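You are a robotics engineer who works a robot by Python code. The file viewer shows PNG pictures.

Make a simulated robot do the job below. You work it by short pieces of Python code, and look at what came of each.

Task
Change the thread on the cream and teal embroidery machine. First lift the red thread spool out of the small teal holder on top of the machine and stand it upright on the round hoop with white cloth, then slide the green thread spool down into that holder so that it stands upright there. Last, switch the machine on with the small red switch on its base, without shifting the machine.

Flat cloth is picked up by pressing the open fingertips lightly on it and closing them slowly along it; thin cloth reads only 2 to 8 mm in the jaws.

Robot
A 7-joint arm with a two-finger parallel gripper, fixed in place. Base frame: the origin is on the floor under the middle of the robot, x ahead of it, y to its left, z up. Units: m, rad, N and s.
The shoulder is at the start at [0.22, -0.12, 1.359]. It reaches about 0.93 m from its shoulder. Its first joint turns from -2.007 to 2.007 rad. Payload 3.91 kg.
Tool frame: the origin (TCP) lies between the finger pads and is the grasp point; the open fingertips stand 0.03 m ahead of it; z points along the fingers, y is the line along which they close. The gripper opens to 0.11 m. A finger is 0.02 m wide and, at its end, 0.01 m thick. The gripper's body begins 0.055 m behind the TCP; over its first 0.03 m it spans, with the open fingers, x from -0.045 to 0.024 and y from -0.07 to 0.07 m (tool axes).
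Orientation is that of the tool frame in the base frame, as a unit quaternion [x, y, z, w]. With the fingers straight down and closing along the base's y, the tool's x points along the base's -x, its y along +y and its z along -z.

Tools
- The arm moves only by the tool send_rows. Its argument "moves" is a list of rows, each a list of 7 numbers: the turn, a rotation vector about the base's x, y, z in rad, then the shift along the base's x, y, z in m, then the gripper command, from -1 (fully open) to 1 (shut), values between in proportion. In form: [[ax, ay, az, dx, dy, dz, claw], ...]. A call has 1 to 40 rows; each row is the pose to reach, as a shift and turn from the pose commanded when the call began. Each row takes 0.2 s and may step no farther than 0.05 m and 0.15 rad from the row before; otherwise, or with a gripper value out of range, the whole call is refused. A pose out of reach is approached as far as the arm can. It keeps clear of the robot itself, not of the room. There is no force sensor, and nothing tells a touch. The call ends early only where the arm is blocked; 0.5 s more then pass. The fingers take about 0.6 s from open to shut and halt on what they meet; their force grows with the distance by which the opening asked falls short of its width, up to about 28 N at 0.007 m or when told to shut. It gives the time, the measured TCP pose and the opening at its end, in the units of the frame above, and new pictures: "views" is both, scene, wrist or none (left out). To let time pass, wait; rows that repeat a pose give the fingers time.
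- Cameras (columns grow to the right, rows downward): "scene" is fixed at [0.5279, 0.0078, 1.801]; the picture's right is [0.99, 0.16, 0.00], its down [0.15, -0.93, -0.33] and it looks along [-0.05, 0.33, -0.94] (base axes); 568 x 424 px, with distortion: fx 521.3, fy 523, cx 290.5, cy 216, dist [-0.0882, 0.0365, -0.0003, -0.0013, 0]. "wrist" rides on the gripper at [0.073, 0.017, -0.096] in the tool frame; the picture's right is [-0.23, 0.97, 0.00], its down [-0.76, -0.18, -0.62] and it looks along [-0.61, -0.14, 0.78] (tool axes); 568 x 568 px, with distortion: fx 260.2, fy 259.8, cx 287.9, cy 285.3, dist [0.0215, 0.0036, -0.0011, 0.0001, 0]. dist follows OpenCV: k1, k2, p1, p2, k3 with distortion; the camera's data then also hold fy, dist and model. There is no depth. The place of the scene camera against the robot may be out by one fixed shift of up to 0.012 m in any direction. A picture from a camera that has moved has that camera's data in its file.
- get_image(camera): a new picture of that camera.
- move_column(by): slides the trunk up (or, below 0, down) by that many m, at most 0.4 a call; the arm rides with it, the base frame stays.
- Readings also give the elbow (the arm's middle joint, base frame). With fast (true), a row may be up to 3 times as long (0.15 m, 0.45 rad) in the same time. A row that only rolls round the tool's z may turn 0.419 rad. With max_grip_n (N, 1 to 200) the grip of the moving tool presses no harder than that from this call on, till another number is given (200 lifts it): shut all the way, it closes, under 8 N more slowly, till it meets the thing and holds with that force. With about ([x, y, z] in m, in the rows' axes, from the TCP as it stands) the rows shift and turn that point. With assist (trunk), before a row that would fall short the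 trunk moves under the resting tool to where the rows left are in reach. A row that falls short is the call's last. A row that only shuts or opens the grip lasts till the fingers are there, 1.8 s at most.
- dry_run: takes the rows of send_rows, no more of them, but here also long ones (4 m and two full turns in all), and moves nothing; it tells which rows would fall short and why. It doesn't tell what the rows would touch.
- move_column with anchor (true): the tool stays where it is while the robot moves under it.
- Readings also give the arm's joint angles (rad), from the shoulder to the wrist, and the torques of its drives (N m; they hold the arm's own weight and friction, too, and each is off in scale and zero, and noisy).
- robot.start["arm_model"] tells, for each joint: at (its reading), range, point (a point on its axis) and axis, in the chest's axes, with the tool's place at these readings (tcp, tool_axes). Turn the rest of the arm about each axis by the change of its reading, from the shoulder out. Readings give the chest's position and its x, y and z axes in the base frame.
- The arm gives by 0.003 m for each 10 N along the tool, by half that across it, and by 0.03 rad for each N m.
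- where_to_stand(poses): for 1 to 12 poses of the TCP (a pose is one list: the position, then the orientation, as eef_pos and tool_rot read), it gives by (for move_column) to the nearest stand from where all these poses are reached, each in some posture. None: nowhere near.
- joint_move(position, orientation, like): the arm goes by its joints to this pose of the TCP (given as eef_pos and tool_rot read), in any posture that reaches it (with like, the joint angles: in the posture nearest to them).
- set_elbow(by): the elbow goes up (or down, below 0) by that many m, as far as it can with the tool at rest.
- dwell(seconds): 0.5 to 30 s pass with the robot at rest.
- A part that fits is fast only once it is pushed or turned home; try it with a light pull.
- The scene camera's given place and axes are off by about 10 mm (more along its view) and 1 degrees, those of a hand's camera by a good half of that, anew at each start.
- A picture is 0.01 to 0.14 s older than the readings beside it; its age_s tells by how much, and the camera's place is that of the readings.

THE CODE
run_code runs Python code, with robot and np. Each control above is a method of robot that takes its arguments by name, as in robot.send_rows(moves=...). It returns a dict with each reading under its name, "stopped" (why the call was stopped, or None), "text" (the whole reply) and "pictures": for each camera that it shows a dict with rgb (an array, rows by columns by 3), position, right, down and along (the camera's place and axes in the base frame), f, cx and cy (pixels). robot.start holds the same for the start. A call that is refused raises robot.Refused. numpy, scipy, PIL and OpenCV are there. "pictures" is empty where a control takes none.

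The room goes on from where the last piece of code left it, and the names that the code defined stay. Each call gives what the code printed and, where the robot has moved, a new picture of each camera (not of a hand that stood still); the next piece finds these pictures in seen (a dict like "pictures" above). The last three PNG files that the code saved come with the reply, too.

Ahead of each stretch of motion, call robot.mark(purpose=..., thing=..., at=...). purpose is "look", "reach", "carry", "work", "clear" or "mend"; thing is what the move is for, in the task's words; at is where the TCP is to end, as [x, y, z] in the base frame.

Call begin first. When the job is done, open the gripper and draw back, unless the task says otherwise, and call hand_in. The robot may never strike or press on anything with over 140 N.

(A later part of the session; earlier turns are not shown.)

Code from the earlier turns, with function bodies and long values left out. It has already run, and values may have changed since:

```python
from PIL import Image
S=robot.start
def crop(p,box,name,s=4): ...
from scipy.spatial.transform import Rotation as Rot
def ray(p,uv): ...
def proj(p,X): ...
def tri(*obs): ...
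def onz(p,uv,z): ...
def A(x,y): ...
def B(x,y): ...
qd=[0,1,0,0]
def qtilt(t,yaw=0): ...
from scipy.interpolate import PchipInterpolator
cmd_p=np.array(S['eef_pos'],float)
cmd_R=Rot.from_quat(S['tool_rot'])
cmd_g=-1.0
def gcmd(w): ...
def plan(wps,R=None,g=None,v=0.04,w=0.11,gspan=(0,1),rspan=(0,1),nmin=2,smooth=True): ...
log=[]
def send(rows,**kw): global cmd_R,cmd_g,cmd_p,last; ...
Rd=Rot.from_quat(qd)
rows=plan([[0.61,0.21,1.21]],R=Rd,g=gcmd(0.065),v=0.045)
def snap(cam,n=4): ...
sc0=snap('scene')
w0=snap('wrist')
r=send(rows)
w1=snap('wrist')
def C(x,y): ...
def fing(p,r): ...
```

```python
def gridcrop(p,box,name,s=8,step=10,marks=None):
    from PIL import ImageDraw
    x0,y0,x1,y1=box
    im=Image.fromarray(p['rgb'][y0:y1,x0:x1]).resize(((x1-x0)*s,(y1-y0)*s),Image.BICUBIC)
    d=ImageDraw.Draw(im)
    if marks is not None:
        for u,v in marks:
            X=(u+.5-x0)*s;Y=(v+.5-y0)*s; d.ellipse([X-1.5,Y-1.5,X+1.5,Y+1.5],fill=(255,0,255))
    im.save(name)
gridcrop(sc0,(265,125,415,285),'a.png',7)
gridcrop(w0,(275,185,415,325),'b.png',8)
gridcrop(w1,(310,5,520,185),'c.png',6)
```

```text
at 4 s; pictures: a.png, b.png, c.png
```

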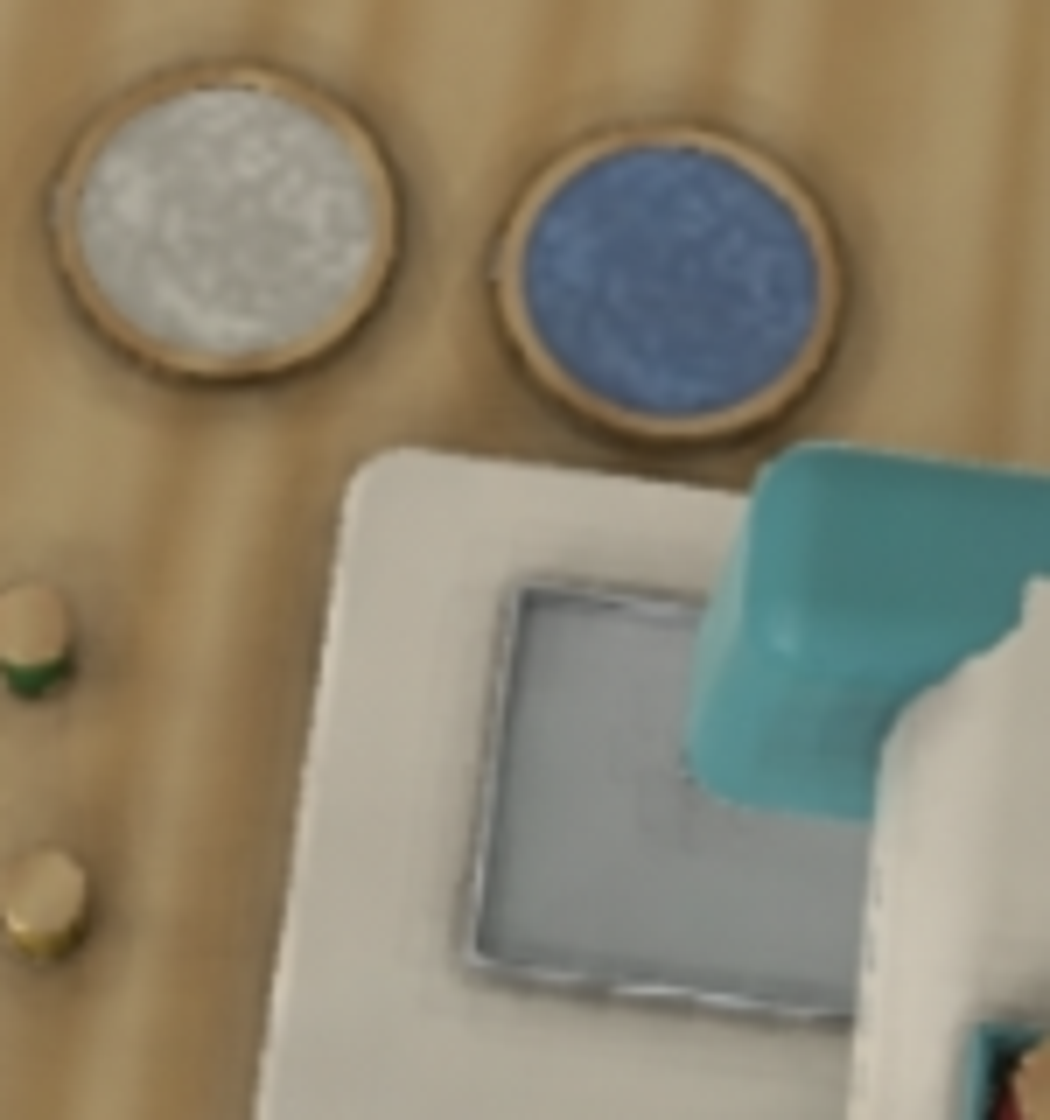

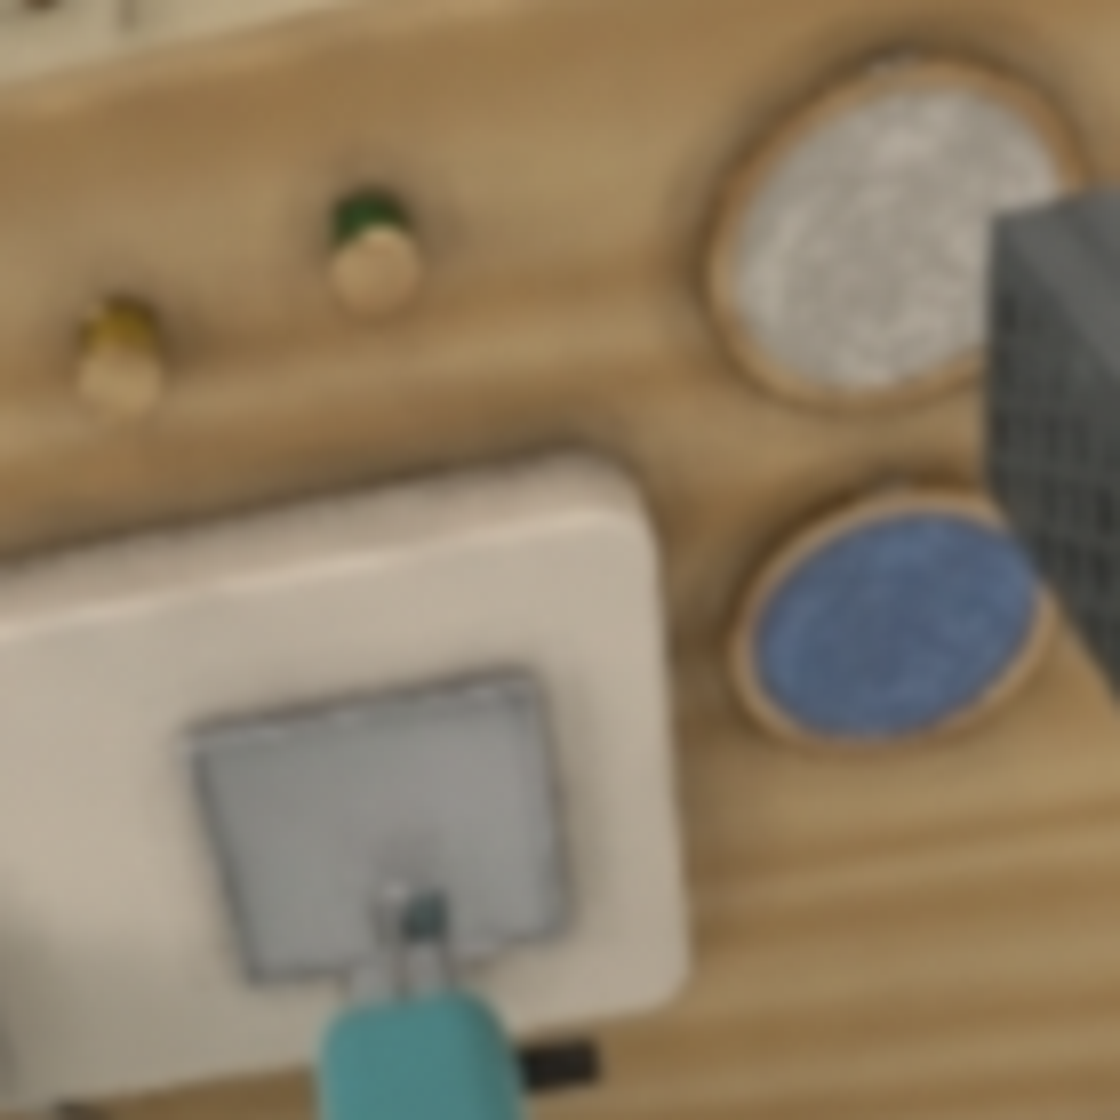

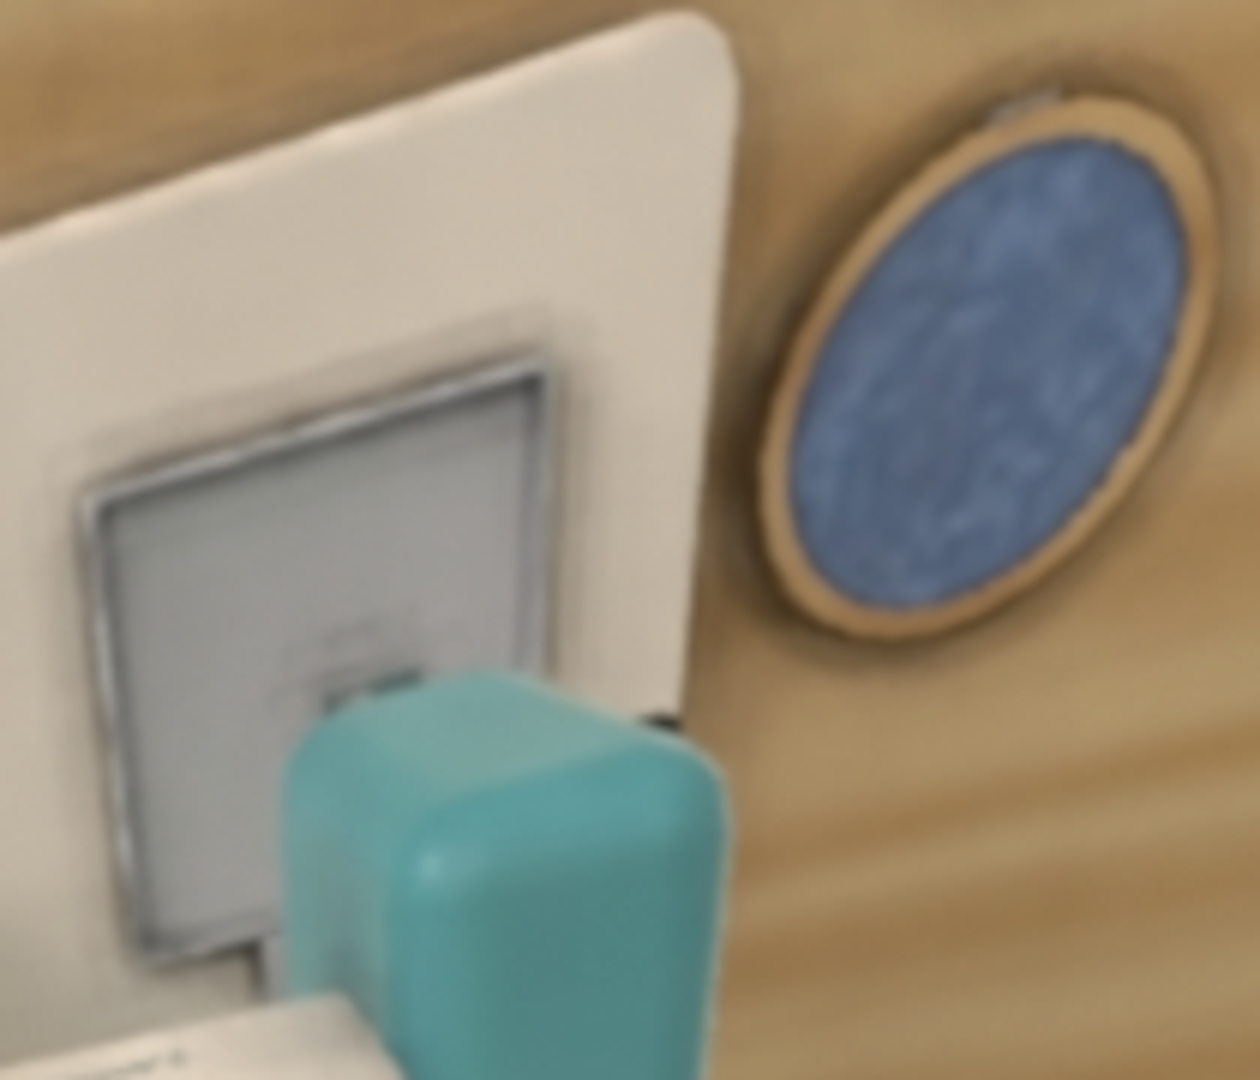

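```python
from scipy.optimize import least_squares
def cc(box,s): return lambda x,y:(box[0]+x/s-.5,box[1]+y/s-.5)
a=cc((265,125),7); b=cc((275,185),8); c=cc((310,5),6); d=cc((205,65),14); e=cc((270,205),16); f_=cc((390,255),16); g_=cc((285,310),16)
views={'sc0':(sc0,'s'),'w0':(w0,'w'),'w1':(w1,'w')}
obs={
'green':{'sc0':a(33,625),'w0':b(375,268)},
'yellow':{'sc0':a(46,891),'w0':b(120,378)},
'white':{'sc0':a(226,222),'w0':b(898,240)},
'blue':{'sc0':a(671,283),'w0':b(897,627),'w1':c(986,378)},
'c1':{'sc0':a(514,588),'w0':b(533,685),'w1':c(549,368)},
'c2':{'sc0':a(473,962),'w0':b(189,741),'w1':c(90,501)},
'c3':{'w0':b(248,981),'w1':c(146,958)},
'sw':{'sc0':g_(365,335),'w0':B(224,545),'w1':d(410,362)},
'slot':{'sc0':g_(345,505),'w0':B(191,542),'w1':d(264,410)},
'btn':{'sc0':A(397,882),'w0':B(221,689),'w1':C(333,43)},
'red':{'sc0':f_(458,418),'w1':e(447,598)},
'tabA':{'sc0':A(687,351),'w1':C(1011,268)},
'tabB':{'sc0':A(751,357),'w1':C(1007,350)},
}
def corr(p,t):
    q=dict(p); R=np.array([p['right'],p['down'],p['along']]).T
    u,_,vt=np.linalg.svd(R); R=u@vt
    q['position']=p['position']+R@t[:3]; R2=R@Rot.from_rotvec(t[3:]).as_matrix()
    q['right'],q['down'],q['along']=R2.T; return q
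def BA(extra=None,verbose=True):
    global TS,TW,PT
    names=list(obs); X0=[tri(*[(views[v][0],uv) for v,uv in obs[n].items()])[0] for n in names]
    def res(x):
        ts,tw=x[:6],x[6:12]; cv={v:corr(p,ts if k=='s' else tw) for v,(p,k) in views.items()}
        r=[ts[:3]/0.010,ts[3:]/0.012,tw[:3]/0.004,tw[3:]/0.007]
        for i,n in enumerate(names):
            for v,uv in obs[n].items(): r.append((proj(cv[v],x[12+3*i:15+3*i])[0]-uv)/0.6)
        if extra: r+=extra(cv,tw)
        return np.concatenate(r)
    s=least_squares(res,np.r_[np.zeros(12),np.ravel(X0)],loss='soft_l1',x_scale=0.01)
    x=s.x;TS,TW=x[:6],x[6:12]; PT={n:x[12+3*i:15+3*i] for i,n in enumerate(names)}
    cov=np.linalg.inv(s.jac.T@s.jac); sd=np.sqrt(np.diag(cov))
    cv={v:corr(p,TS if k=='s' else TW) for v,(p,k) in views.items()}
    if verbose:
        print('TS',TS,'TW',TW,'sdTW',sd[6:12])
        for i,n in enumerate(names): print(n,PT[n],sd[12+3*i:15+3*i],{v:np.round(proj(cv[v],PT[n])[0]-uv,1).tolist() for v,uv in obs[n].items()})
BA()
fing(w0,S); fing(corr(w0,TW),S); fing(corr(w1,TW),r)
gridcrop(w0,(150,190,470,330),'a.png',4)
```

```text
TS [-0.0014  0.0068  0.0057  0.0067 -0.0027  0.0073] TW [ 0.0006  0.0007 -0.0008  0.0001 -0.005   0.0001] sdTW [0.0039 0.0039 0.0039 0.0047 0.0052 0.0049]
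green [0.4207 0.3633 0.7751] [0.0051 0.0057 0.0053] {'sc0': [-0.1, 0.2], 'w0': [0.2, 0.1]}
yellow [0.4381 0.2836 0.7741] [0.005  0.0057 0.0052] {'sc0': [-0.1, 0.1], 'w0': [0.2, 0.1]}
white [0.4564 0.5137 0.7553] [0.0053 0.0059 0.0059] {'sc0': [0.1, -0.2], 'w0': [-0.2, -0.1]}
blue [0.5965 0.5138 0.7556] [0.0049 0.0059 0.0055] {'sc0': [-0.5, -0.2], 'w0': [-0.1, -0.1], 'w1': [0.0, 0.3]}
c1 [0.5634 0.3896 0.7949] [0.0048 0.0056 0.0052] {'sc0': [1.6, 0.2], 'w0': [-0.2, -0.0], 'w1': [0.0, -0.4]}
c2 [0.5629 0.2768 0.7913] [0.0047 0.0055 0.0053] {'sc0': [0.0, 0.1], 'w0': [-0.2, 0.0], 'w1': [0.2, -0.0]}
c3 [0.6756 0.2776 0.7909] [0.0047 0.0056 0.0064] {'w0': [0.7, 0.1], 'w1': [-0.3, -0.1]}
sw [0.5337 0.1372 0.792 ] [0.0047 0.0054 0.0054] {'sc0': [0.1, -0.2], 'w0': [-0.2, -0.2], 'w1': [-0.1, 0.1]}
slot [0.5341 0.1178 0.7835] [0.0047 0.0055 0.0054] {'sc0': [-0.1, -0.1], 'w0': [0.1, -0.1], 'w1': [-0.1, 0.1]}
btn [0.5918 0.122  0.8402] [0.0045 0.0052 0.0054] {'sc0': [-0.0, -0.0], 'w0': [-0.2, -0.0], 'w1': [0.1, 0.0]}
red [0.6851 0.2017 1.0335] [0.0045 0.0044 0.0058] {'sc0': [-0.0, 0.0], 'w1': [0.0, 0.0]}
tabA [0.6715 0.33   1.0023] [0.005  0.0053 0.0084] {'sc0': [0.1, -0.2], 'w1': [-0.1, -0.0]}
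tabB [0.6974 0.3303 1.0026] [0.005  0.0051 0.0076] {'sc0': [-0.1, 0.4], 'w1': [0.3, 0.1]}
-1 -0.01 [[202.4749 281.7164]]
-1 0.01 [[187.3381 254.483 ]]
1 -0.01 [[387.0899 246.2867]]
1 0.01 [[387.3896 212.471 ]]
-1 -0.01 [[203.3345 280.7136]]
-1 0.01 [[188.2895 253.6025]]
1 -0.01 [[386.8687 245.2542]]
1 0.01 [[387.009  211.4974]]
-1 -0.01 [[240.9512 272.8787]]
-1 0.01 [[228.6937 244.3895]]
1 -0.01 [[350.1969 251.6764]]
1 0.01 [[346.9879 219.2122]]
at 4 s; pictures: a.png
```

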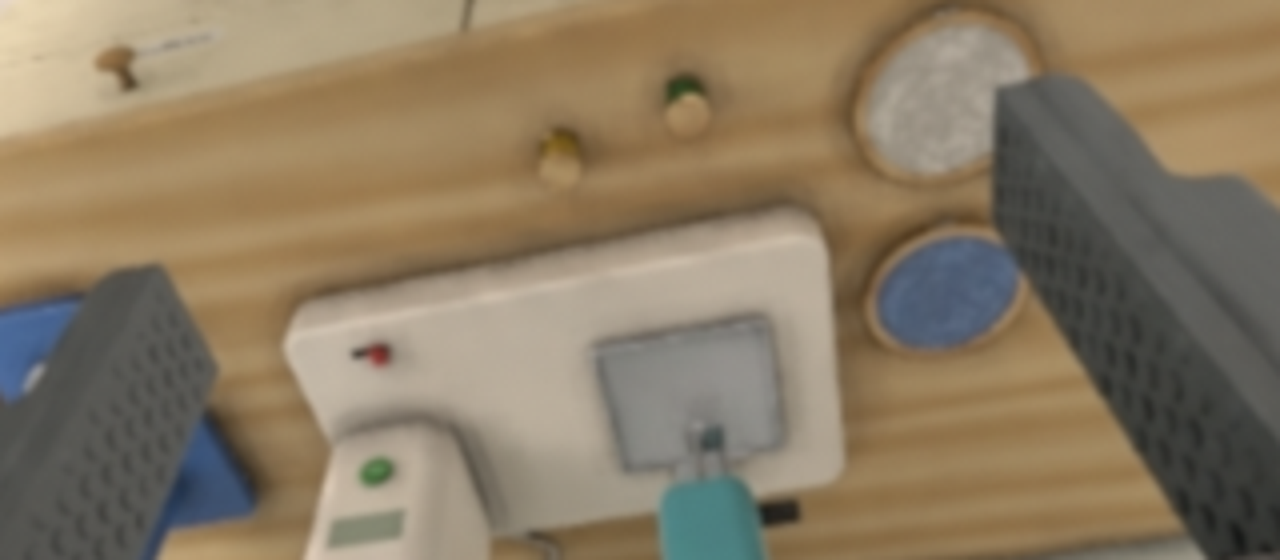

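```python
def multi(items,name,s=8):
    ims=[Image.fromarray(p['rgb'][y0:y1,x0:x1]).resize(((x1-x0)*s,(y1-y0)*s),Image.BICUBIC) for p,(x0,y0,x1,y1) in items]
    W=sum(i.width for i in ims);H=max(i.height for i in ims);o=Image.new('RGB',(W,H));x=0
    for i in ims:o.paste(i,(x,0));x+=i.width
    o.save(name)
multi([(w0,(155,240,225,320)),(w0,(385,195,455,275))],'a.png')
multi([(w1,(190,235,260,315)),(w1,(340,205,410,285))],'b.png')
```

```text
at 4 s; pictures: a.png, b.png
```

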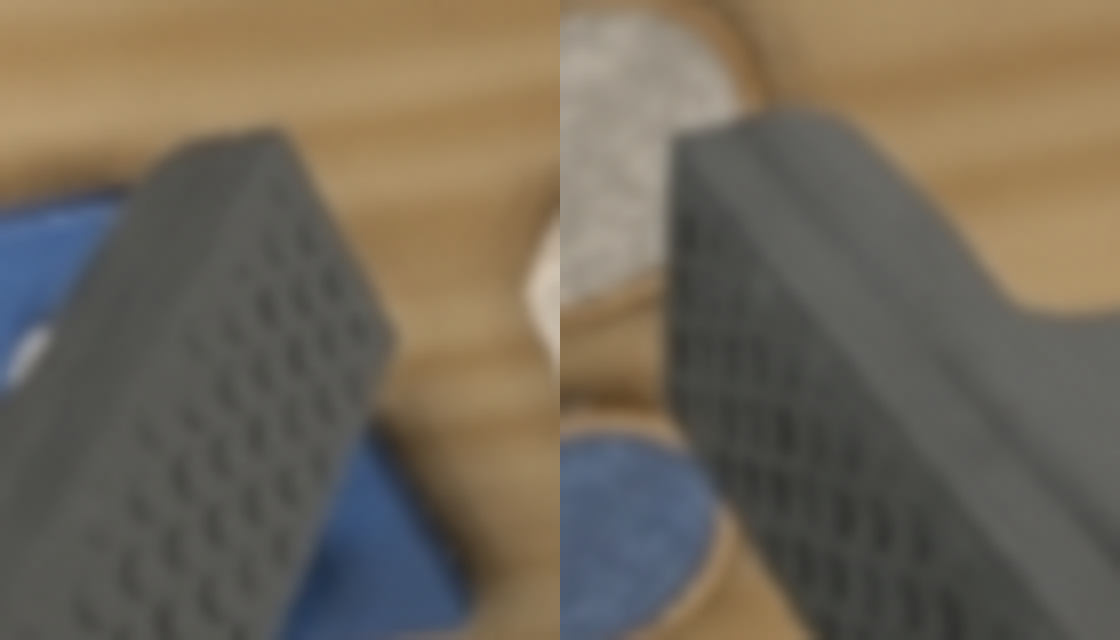

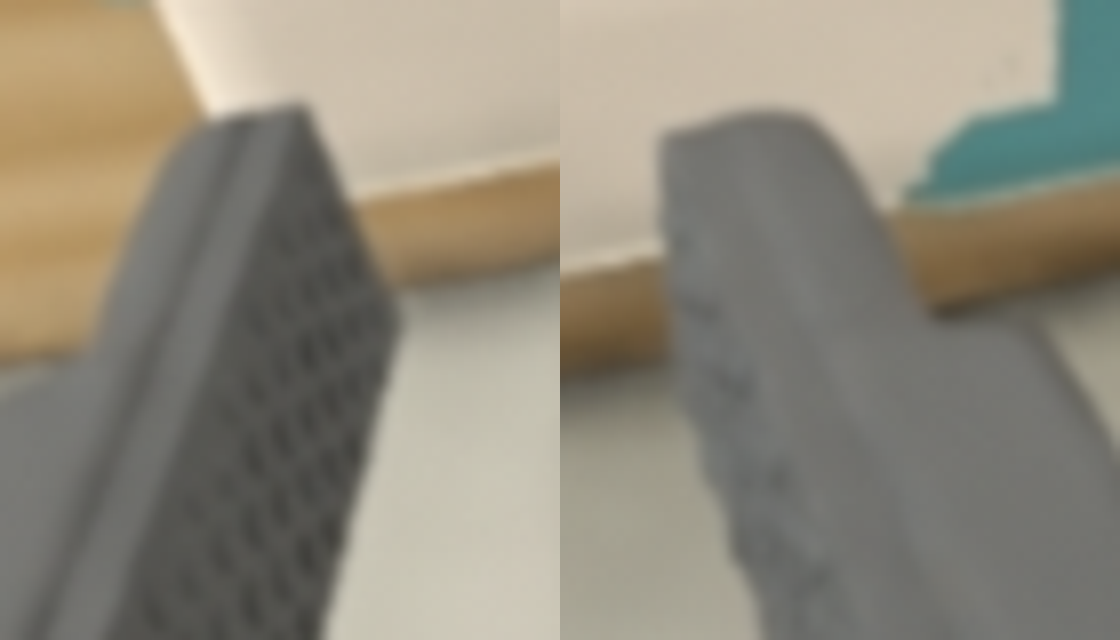

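```python
def intool(p,r):
    R=Rot.from_quat(r['tool_rot']).inv();q=dict(p)
    q['position']=R.apply(p['position']-np.array(r['eef_pos']))
    for k in('right','down','along'):q[k]=R.apply(p[k])
    return q
r1=r
wt=intool(w0,S); wt1=intool(w1,r1)
for k in('position','right','down','along'):print(k,wt[k],wt1[k])
F={0.11:{(-1,1):cc((155,240),8)(278,124),(-1,-1):cc((155,240),8)(400,338),(1,1):cc((385,195),8)(110,138),(1,-1):cc((385,195),8)(108,405)},
0.0652:{(-1,1):cc((190,235),8)(305,101),(-1,-1):cc((190,235),8)(403,318),(1,1):cc((340,205),8)(99,133)}}
for o in F:
    for (s,x),uv in F[o].items(): print(o,s,x,onz(corr(wt,TW),uv,0.03))
def fres(x):
    q=corr(wt,x[:6]); r=[x[:3]/0.004,(x[3:6]-TW[3:])/0.005,[(x[6]-0.0095)/0.001,(x[7]-.03)/.001,(x[8]-.03)/.005,x[9]/.002,x[10]/0.002]]
    for i,o in enumerate(F):
        for (s,xx),uv in F[o].items(): r.append((proj(q,[xx*x[6],s*(o+x[9+i])/2,x[7+i]])[0]-uv)/0.5)
    return np.concatenate(r)
s=least_squares(fres,np.r_[np.zeros(6),.01,.03,.03,0,0],x_scale=0.01);print(s.x,s.fun)
```

```text
position [ 0.0733  0.0184 -0.0964] [ 0.0728  0.016  -0.0962]
right [-0.2263  0.9741  0.0017] [-0.2265  0.974   0.001 ]
down [-0.7628 -0.1761 -0.6222] [-0.7622 -0.1766 -0.6228]
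along [-0.6058 -0.1421  0.7828] [-0.6063 -0.1419  0.7824]
0.11 -1 1 [ 0.009  -0.0549  0.03  ]
0.11 -1 -1 [-0.0109 -0.0546  0.03  ]
0.11 1 1 [0.0085 0.0605 0.03  ]
0.11 1 -1 [-0.0113  0.0609  0.03  ]
0.0652 -1 1 [ 0.009  -0.0316  0.03  ]
0.0652 -1 -1 [-0.0104 -0.0313  0.03  ]
0.0652 1 1 [0.0089 0.0373 0.03  ]
[-0.0021 -0.0005  0.0046 -0.0007 -0.0067 -0.0025  0.0095  0.0297  0.0303
  0.0008  0.0011] [-0.514  -0.1201  1.1563 -0.1574 -0.3467 -0.5259 -0.0293 -0.2553  0.0524
  0.4216  0.548   0.5487  0.4281 -0.6308 -0.025   0.7248 -0.2188 -1.082
 -0.1438  0.3901 -0.4024 -0.1478  0.5805  0.0367 -0.1379]
at 4 s; pictures: none, as the robot has not moved
```

```python
wtn=dict(wt); wtn['position']=np.array([0.073,0.0171,-0.0962])
for k in('right','down','along'): wtn[k]=(wt[k]+wt1[k])/2
def extraF(cv,tw):
    q=corr(wtn,tw); r=[]
    for o in F:
        for (s,xx),uv in F[o].items(): r.append((proj(q,[xx*0.0095,s*(o+0.0008)/2,0.03])[0]-uv)/1.0)
    return r
BA(extraF)
rows=plan([[PT['red'][0],PT['red'][1],1.09]],v=0.035)
print(len(rows),robot.dry_run(moves=rows)['text'])
r2=send(rows)
w2=snap('wrist')
gridcrop(w2,(200,120,400,320),'a.png',6,marks=proj(corr(w2,TW),PT['red']))
```

```text
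TS [-0.0003  0.0087  0.0091  0.0036 -0.0032  0.0071] TW [-0.0008 -0.0008  0.0042  0.0002 -0.0073 -0.0023] sdTW [0.0008 0.0007 0.0006 0.0046 0.0044 0.0037]
green [0.4218 0.3596 0.7699] [0.0026 0.0026 0.0035] {'sc0': [-0.1, 0.1], 'w0': [0.2, 0.1]}
yellow [0.4393 0.2799 0.7692] [0.0025 0.0026 0.0033] {'sc0': [-0.1, 0.1], 'w0': [0.1, 0.1]}
white [0.4575 0.5101 0.7495] [0.0029 0.0031 0.0043] {'sc0': [0.1, -0.2], 'w0': [-0.2, -0.1]}
blue [0.5976 0.5102 0.7498] [0.0023 0.003  0.0034] {'sc0': [-0.5, -0.2], 'w0': [-0.1, -0.1], 'w1': [0.0, 0.3]}
c1 [0.5645 0.3861 0.7895] [0.0021 0.0025 0.0032] {'sc0': [1.6, 0.2], 'w0': [-0.2, -0.0], 'w1': [0.1, -0.4]}
c2 [0.564  0.2733 0.7863] [0.0019 0.0023 0.0033] {'sc0': [0.0, 0.1], 'w0': [-0.3, 0.0], 'w1': [0.2, -0.0]}
c3 [0.6768 0.2742 0.7858] [0.0021 0.0025 0.0048] {'w0': [0.7, 0.1], 'w1': [-0.3, -0.1]}
sw [0.535  0.1337 0.7875] [0.0019 0.0023 0.0034] {'sc0': [0.1, -0.3], 'w0': [-0.2, -0.2], 'w1': [-0.1, 0.1]}
slot [0.5354 0.1143 0.779 ] [0.002  0.0023 0.0034] {'sc0': [-0.1, -0.1], 'w0': [0.0, -0.1], 'w1': [-0.1, 0.1]}
btn [0.5931 0.1187 0.8356] [0.0016 0.002  0.0033] {'sc0': [0.0, -0.0], 'w0': [-0.2, -0.0], 'w1': [0.1, 0.0]}
red [0.6864 0.199  1.0288] [0.0025 0.0011 0.0042] {'sc0': [0.0, -0.0], 'w1': [-0.0, -0.0]}
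tabA [0.6726 0.3271 0.9974] [0.0034 0.0028 0.0074] {'sc0': [0.1, -0.1], 'w1': [-0.1, -0.0]}
tabB [0.6986 0.3274 0.9976] [0.0034 0.0025 0.0064] {'sc0': [-0.1, 0.4], 'w1': [0.3, 0.1]}
7 every row is in reach
time_s: 5.4
eef_pos: [0.6411, 0.2077, 1.1584]
tool_rot: [-0.004, 1.0, 0.0, -0.003]
opening: 0.0652
joint angles: [-0.34, 0.824, 0.459, 1.702, -0.499, 0.738, 1.042]
joint torques: [1.21, -29.94, 2.22, -5.91, 0.04, 0.16, 0.05]
elbow: [0.5032, -0.0041, 1.5927]
joints allow a turn about the tool's z of: [3.142, -4.538]
trunk travel left (down, up): [-0.934, 0.056]
chest position: [0.2196, 0.0007, 1.3587]
chest axes: [[1.0, 0.0, -0.0005], [0.0, 1.0, 0.0003], [0.0005, -0.0003, 1.0]]
stopped in row 5: the arm was blocked; the commanded pose is now the measured one
cmd [0.6864 0.199  1.09  ] [0. 1. 0. 0.] -0.18181818181818188
at 5 s; pictures: scene, wrist, a.png
```

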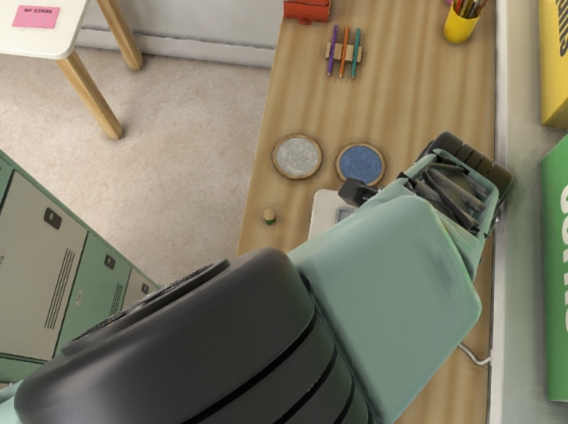

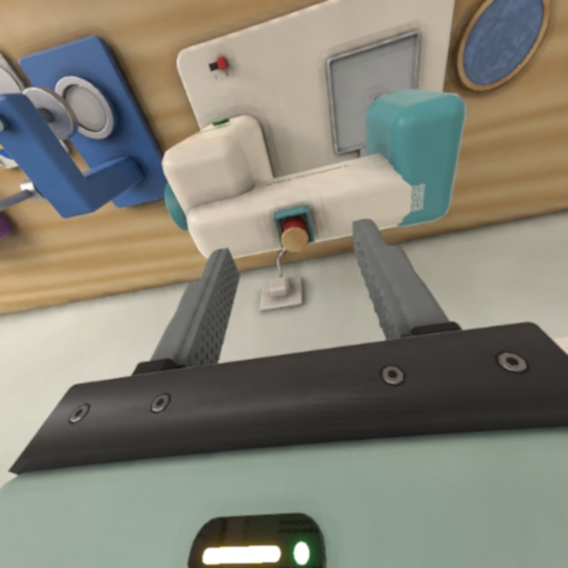

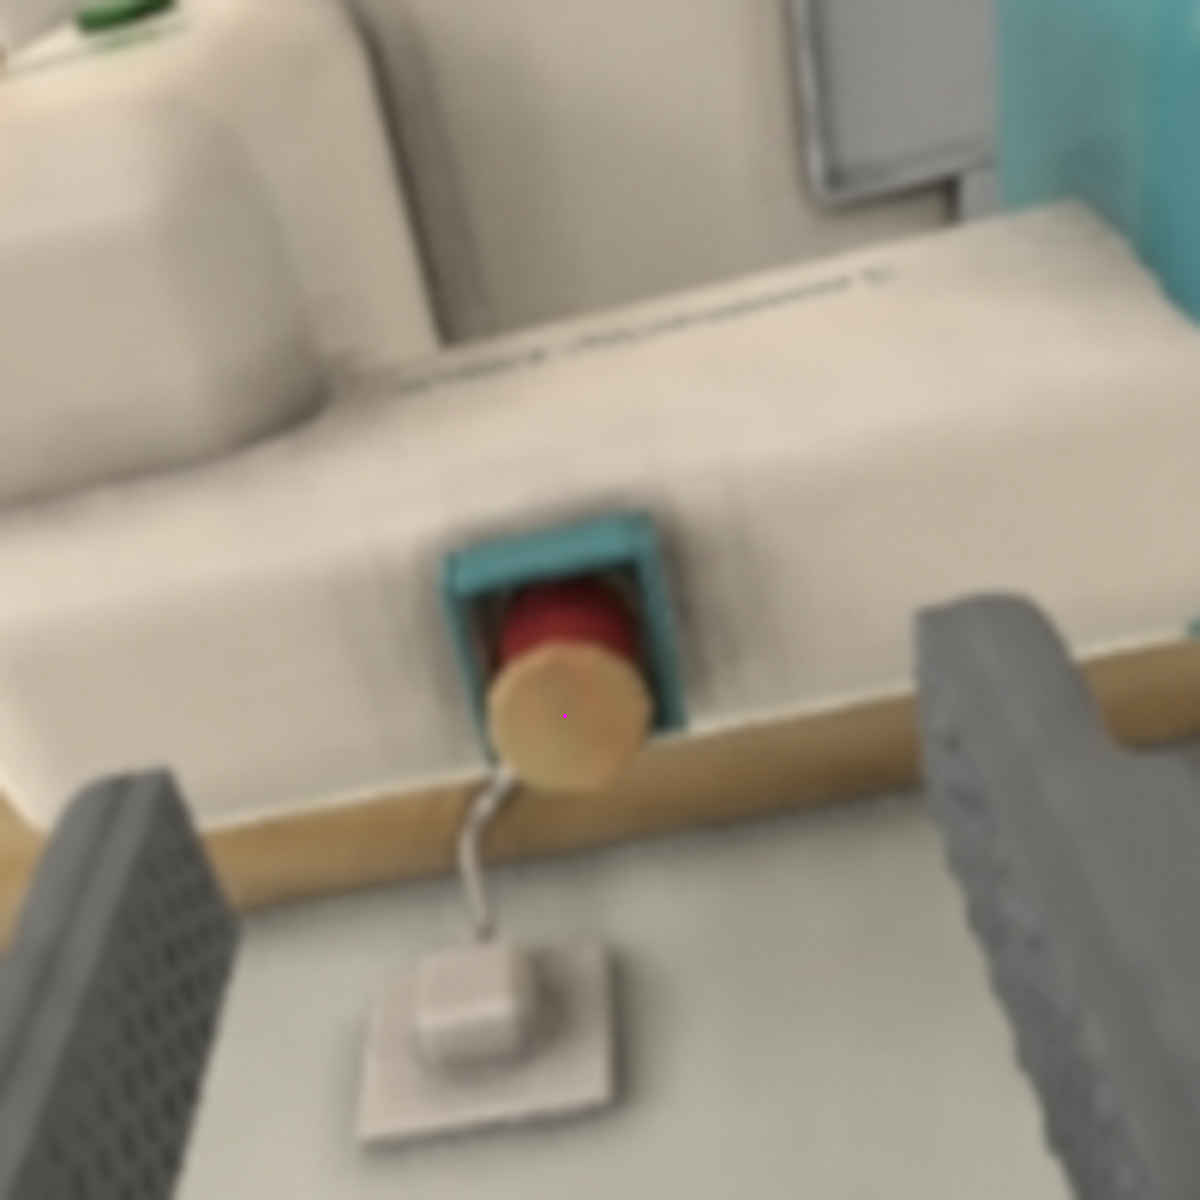

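```python
sc2=snap('scene')
def tcp_from_cam(p,r):
    R=Rot.from_quat(r['tool_rot']); return p['position']-R.apply(wtn['position'])
print('tcp by cam',tcp_from_cam(w0,S),tcp_from_cam(w1,r1),tcp_from_cam(w2,r2))
cmd_p=np.array(r2['eef_pos']); cmd_R=Rot.from_quat(r2['tool_rot'])
def send(rows,**kw):
    global cmd_p,cmd_R,cmd_g,last
    r=robot.send_rows(moves=rows,**kw); last=r; log.append(r)
    if r['stopped']:
        cmd_p=np.array(r['eef_pos']); cmd_R=Rot.from_quat(r['tool_rot'])
    else:
        cmd_p=cmd_p+np.array(rows[-1][3:6]); cmd_R=Rot.from_rotvec(rows[-1][:3])*cmd_R; cmd_g=rows[-1][6]
    print(r['text']); print('cmd',cmd_p,cmd_R.as_quat(),cmd_g)
    return r
multi([(sc0,(420,0,568,424)),(sc2,(420,0,568,424))],'a.png',3)
df=np.abs(sc0['rgb'].astype(int)-sc2['rgb'].astype(int)).max(2)
Image.fromarray(np.clip(df*4,0,255).astype(np.uint8)).resize((1136,848)).save('b.png')
for z in (1.25,1.3,1.35,1.4): print(z,onz(corr(sc0,TS),(506,100),z),onz(corr(sc0,TS),(502,380),z),onz(corr(sc0,TS),(496,100),z))
print(np.array(rows)[:,3:6]+np.array([0.61,0.21,1.21]))
gridcrop(sc2,(400,110,540,250),'c.png',7)
```

```text
tcp by cam [0.2294 0.3314 1.2456] [0.6082 0.2085 1.2094] [0.6401 0.2061 1.1589]
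1.25 [0.7317 0.3804 1.25  ] [0.7334 0.0527 1.25  ] [0.7194 0.3783 1.25  ]
1.3 [0.7129 0.3454 1.3   ] [0.7144 0.048  1.3   ] [0.7017 0.3435 1.3   ]
1.35 [0.694  0.3104 1.35  ] [0.6954 0.0434 1.35  ] [0.684  0.3087 1.35  ]
1.4 [0.6752 0.2754 1.4   ] [0.6764 0.0388 1.4   ] [0.6663 0.2738 1.4   ]
[[0.614  0.2094 1.2038]
 [0.6243 0.2079 1.1875]
 [0.6403 0.2057 1.1625]
 [0.6562 0.2034 1.1375]
 [0.6721 0.2011 1.1125]
 [0.6824 0.1996 1.0962]
 [0.6864 0.199  1.09  ]]
at 5 s; pictures: a.png, b.png, c.png
```

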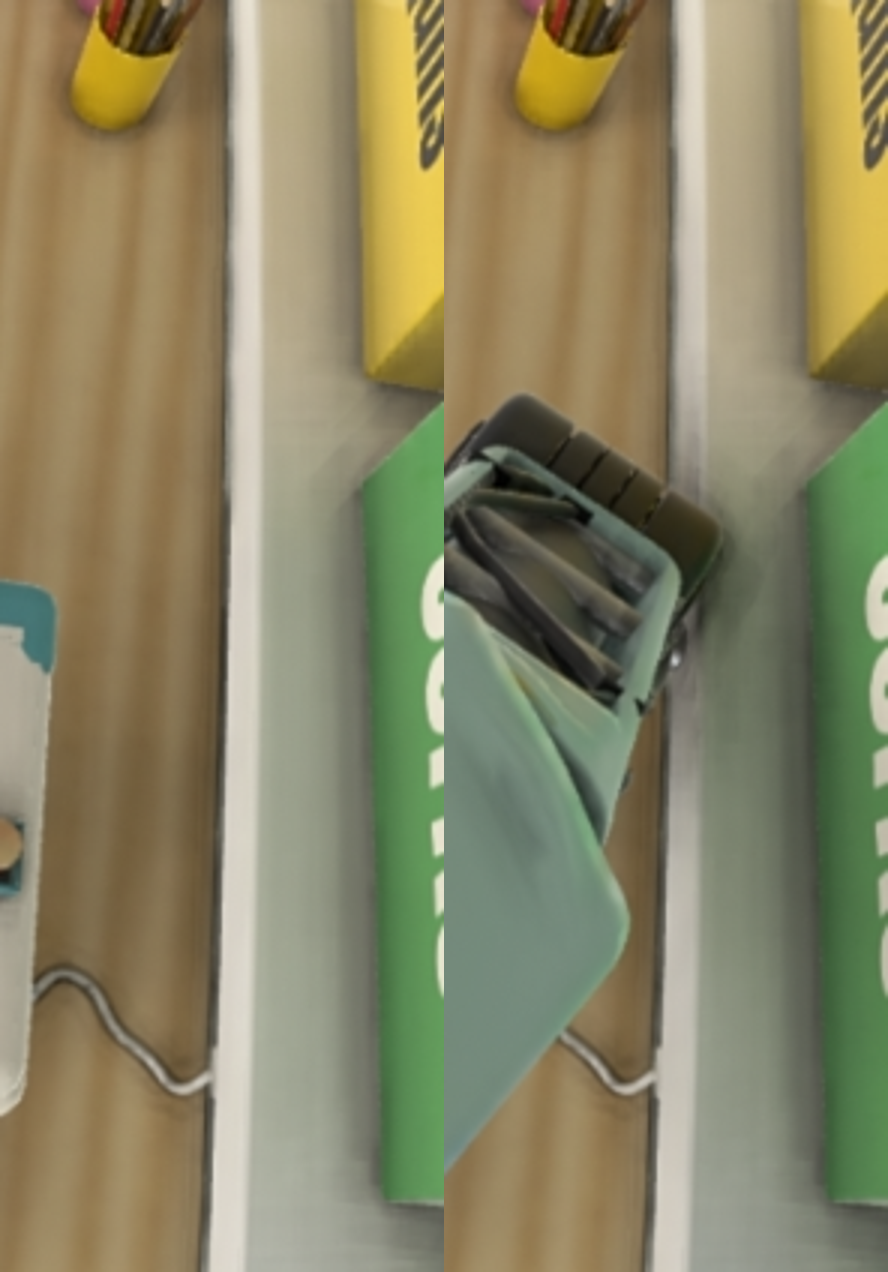

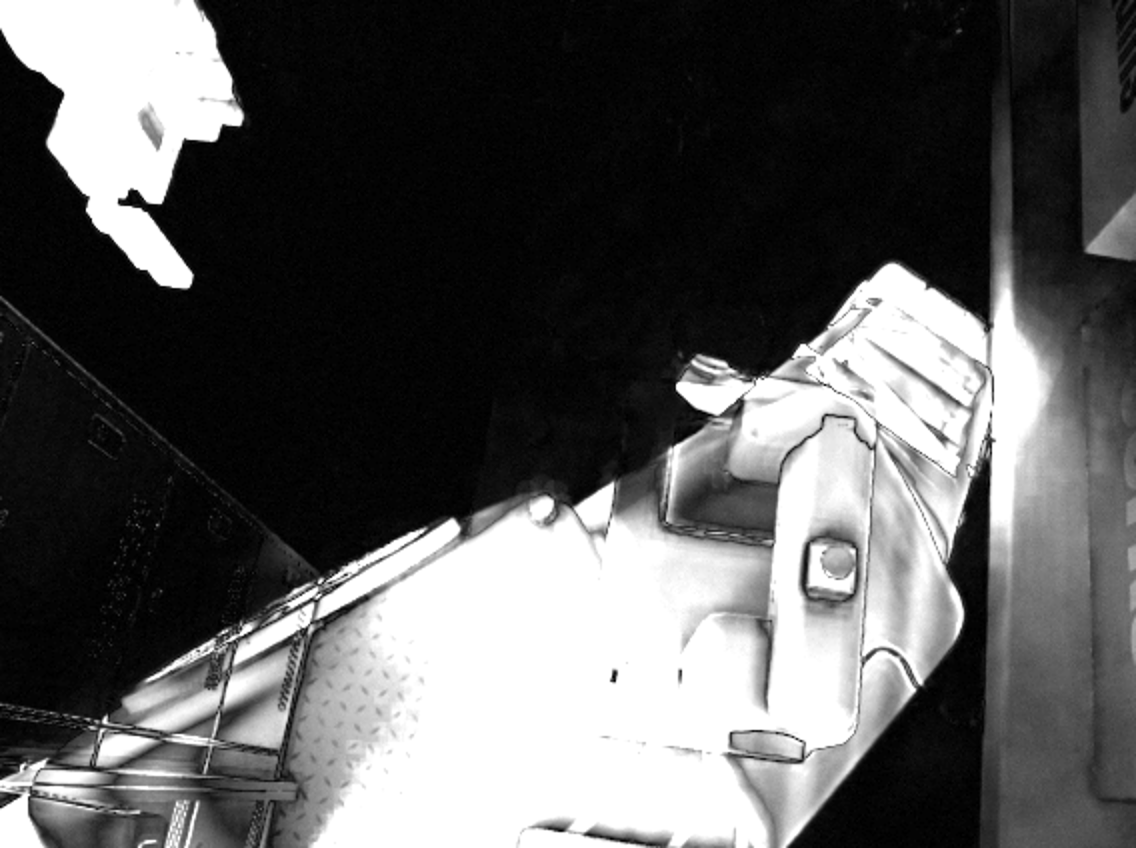

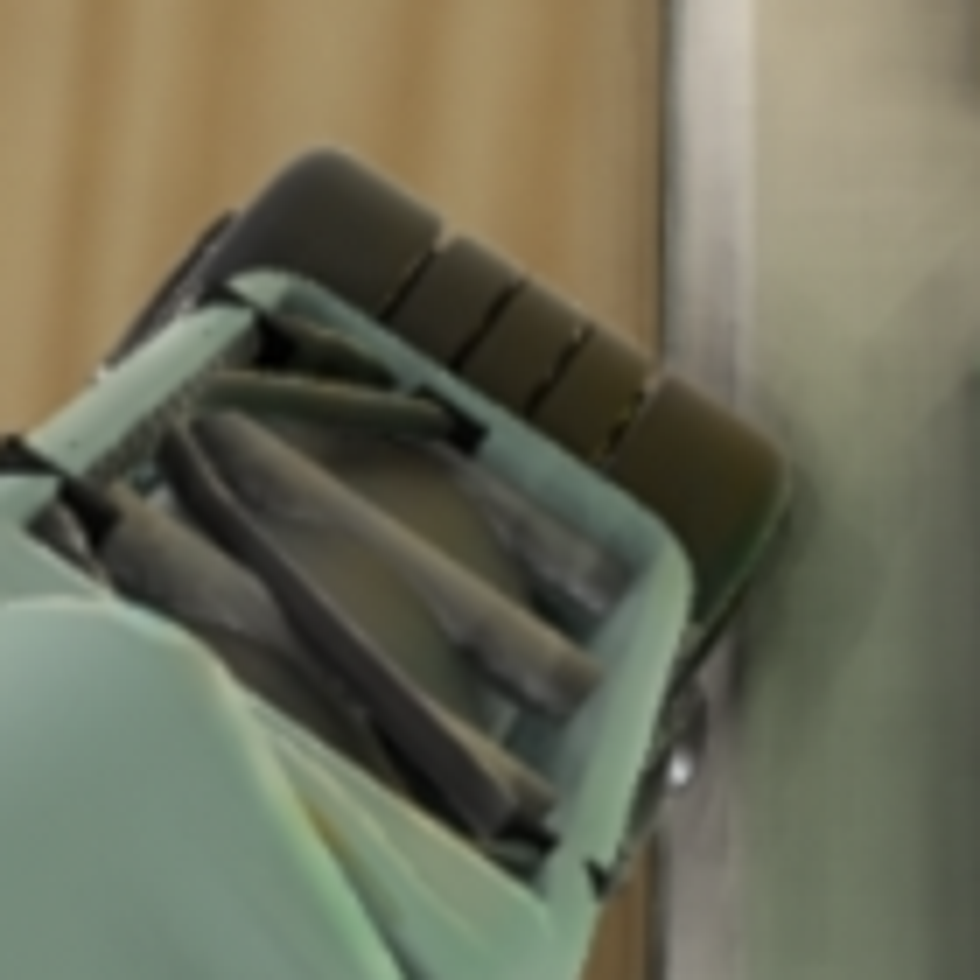

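```python
h=cc((200,120),6)
views['w2']=(w2,'w'); obs['red']['w2']=h(571,716); obs['c3']['w2']=h(823,197)
BA(extraF)
th=np.radians(30); Rt=Rot.from_quat(qtilt(th)); zt=Rt.apply([0,0,1])
top=PT['red']; G=top+np.array([0,0,-0.006])-0.022*zt
pre=G-0.05*zt
rows=plan([pre],R=Rt,v=0.03,w=0.11,rspan=(0,0.85))
for rw in rows:
    p=cmd_p+rw[3:6]; R=Rot.from_rotvec(rw[:3])*cmd_R; print(p,p+R.apply([0,0,-0.205]))
print(robot.dry_run(moves=rows)['text'])
```

```text
TS [ 0.0006  0.0095  0.0091  0.005  -0.0035  0.0075] TW [-0.0011 -0.0008  0.0042 -0.0002 -0.0058 -0.0012] sdTW [0.0007 0.0007 0.0006 0.0043 0.0041 0.0035]
green [0.4222 0.3604 0.7702] [0.0025 0.0025 0.0035] {'sc0': [-0.1, 0.1], 'w0': [0.2, 0.1]}
yellow [0.4397 0.2807 0.7694] [0.0024 0.0024 0.0033] {'sc0': [-0.1, 0.1], 'w0': [0.1, 0.1]}
white [0.4579 0.5109 0.75  ] [0.0028 0.0029 0.0043] {'sc0': [0.1, -0.2], 'w0': [-0.2, -0.1]}
blue [0.598  0.511  0.7504] [0.0022 0.0029 0.0034] {'sc0': [-0.5, -0.2], 'w0': [-0.1, -0.1], 'w1': [0.0, 0.3]}
c1 [0.5648 0.3868 0.7899] [0.002  0.0024 0.0031] {'sc0': [1.6, 0.2], 'w0': [-0.2, -0.0], 'w1': [0.1, -0.3]}
c2 [0.5644 0.274  0.7865] [0.0018 0.0022 0.0033] {'sc0': [-0.0, 0.1], 'w0': [-0.3, 0.0], 'w1': [0.3, -0.0]}
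c3 [0.6774 0.2752 0.7858] [0.0016 0.0021 0.0045] {'w0': [0.8, 0.1], 'w1': [-0.1, 0.1], 'w2': [-0.1, -0.1]}
sw [0.5353 0.1344 0.7875] [0.0018 0.0021 0.0033] {'sc0': [0.1, -0.3], 'w0': [-0.2, -0.2], 'w1': [-0.1, 0.1]}
slot [0.5357 0.115  0.7789] [0.0019 0.0022 0.0033] {'sc0': [-0.1, -0.1], 'w0': [0.0, -0.1], 'w1': [-0.1, 0.1]}
btn [0.5934 0.1193 0.8356] [0.0015 0.0019 0.0033] {'sc0': [-0.0, -0.0], 'w0': [-0.2, -0.0], 'w1': [0.1, 0.0]}
red [0.6872 0.1997 1.0278] [0.0023 0.0009 0.0041] {'sc0': [0.1, -0.0], 'w1': [0.4, -0.0], 'w2': [-0.3, 0.0]}
tabA [0.6733 0.3278 0.9965] [0.0032 0.0027 0.0073] {'sc0': [0.0, -0.1], 'w1': [-0.1, -0.0]}
tabB [0.6993 0.3281 0.9968] [0.0032 0.0024 0.0063] {'sc0': [-0.1, 0.5], 'w1': [0.3, 0.1]}
[0.6415 0.2074 1.1552] [0.6373 0.2073 1.3602]
[0.6427 0.2065 1.1469] [0.6241 0.2064 1.351 ]
[0.6444 0.2051 1.1341] [0.6041 0.205  1.3351]
[0.6461 0.2037 1.1213] [0.5845 0.2036 1.3168]
[0.6479 0.2023 1.1085] [0.5656 0.2022 1.2962]
[0.6496 0.2009 1.0957] [0.5477 0.2009 1.2735]
[0.6508 0.2    1.0874] [0.5483 0.2    1.2649]
[0.6512 0.1997 1.0842] [0.5487 0.1997 1.2617]
every row is in reach
at 5 s; pictures: scene, wrist
```

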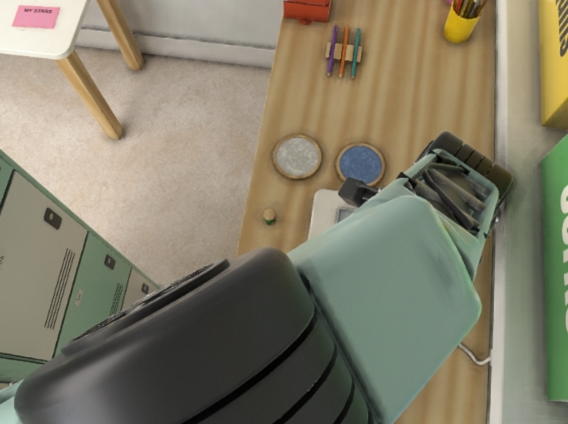

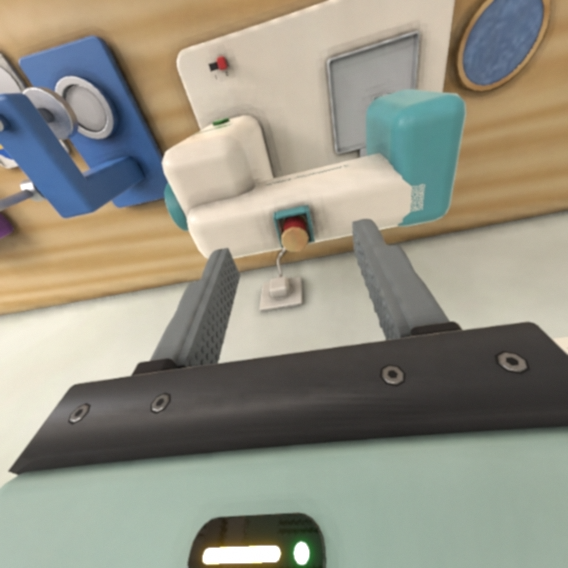

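```python
robot.mark(purpose='mend',thing='red thread spool (tilt the hand clear of the shelf)',at=pre.tolist())
r3=send(rows)
w3=snap('wrist'); sc3=snap('scene')
print(tcp_from_cam(w3,r3))
gridcrop(w3,(220,130,380,290),'a.png',7,marks=proj(corr(w3,TW),PT['red']))
```

```text
time_s: 7.5
eef_pos: [0.6521, 0.2004, 1.0856]
tool_rot: [0.001, 0.966, 0.001, 0.26]
opening: 0.0652
joint angles: [-1.234, 0.99, -0.588, 1.958, -0.885, -0.075, 1.859]
joint torques: [0.21, -30.51, -6.98, -3.26, 0.1, 0.21, 0.05]
elbow: [0.3491, 0.1902, 1.5423]
joints allow a turn about the tool's z of: [3.665, -5.934]
trunk travel left (down, up): [-0.934, 0.056]
chest position: [0.2209, 0.0003, 1.3584]
chest axes: [[1.0, 0.0001, -0.0008], [-0.0001, 1.0, -0.0002], [0.0008, 0.0002, 1.0]]
cmd [0.6512 0.1997 1.0842] [0.     0.9659 0.     0.2588] -0.18181818181818188
[0.6505 0.1989 1.0861]
at 8 s; pictures: scene, wrist, a.png
```

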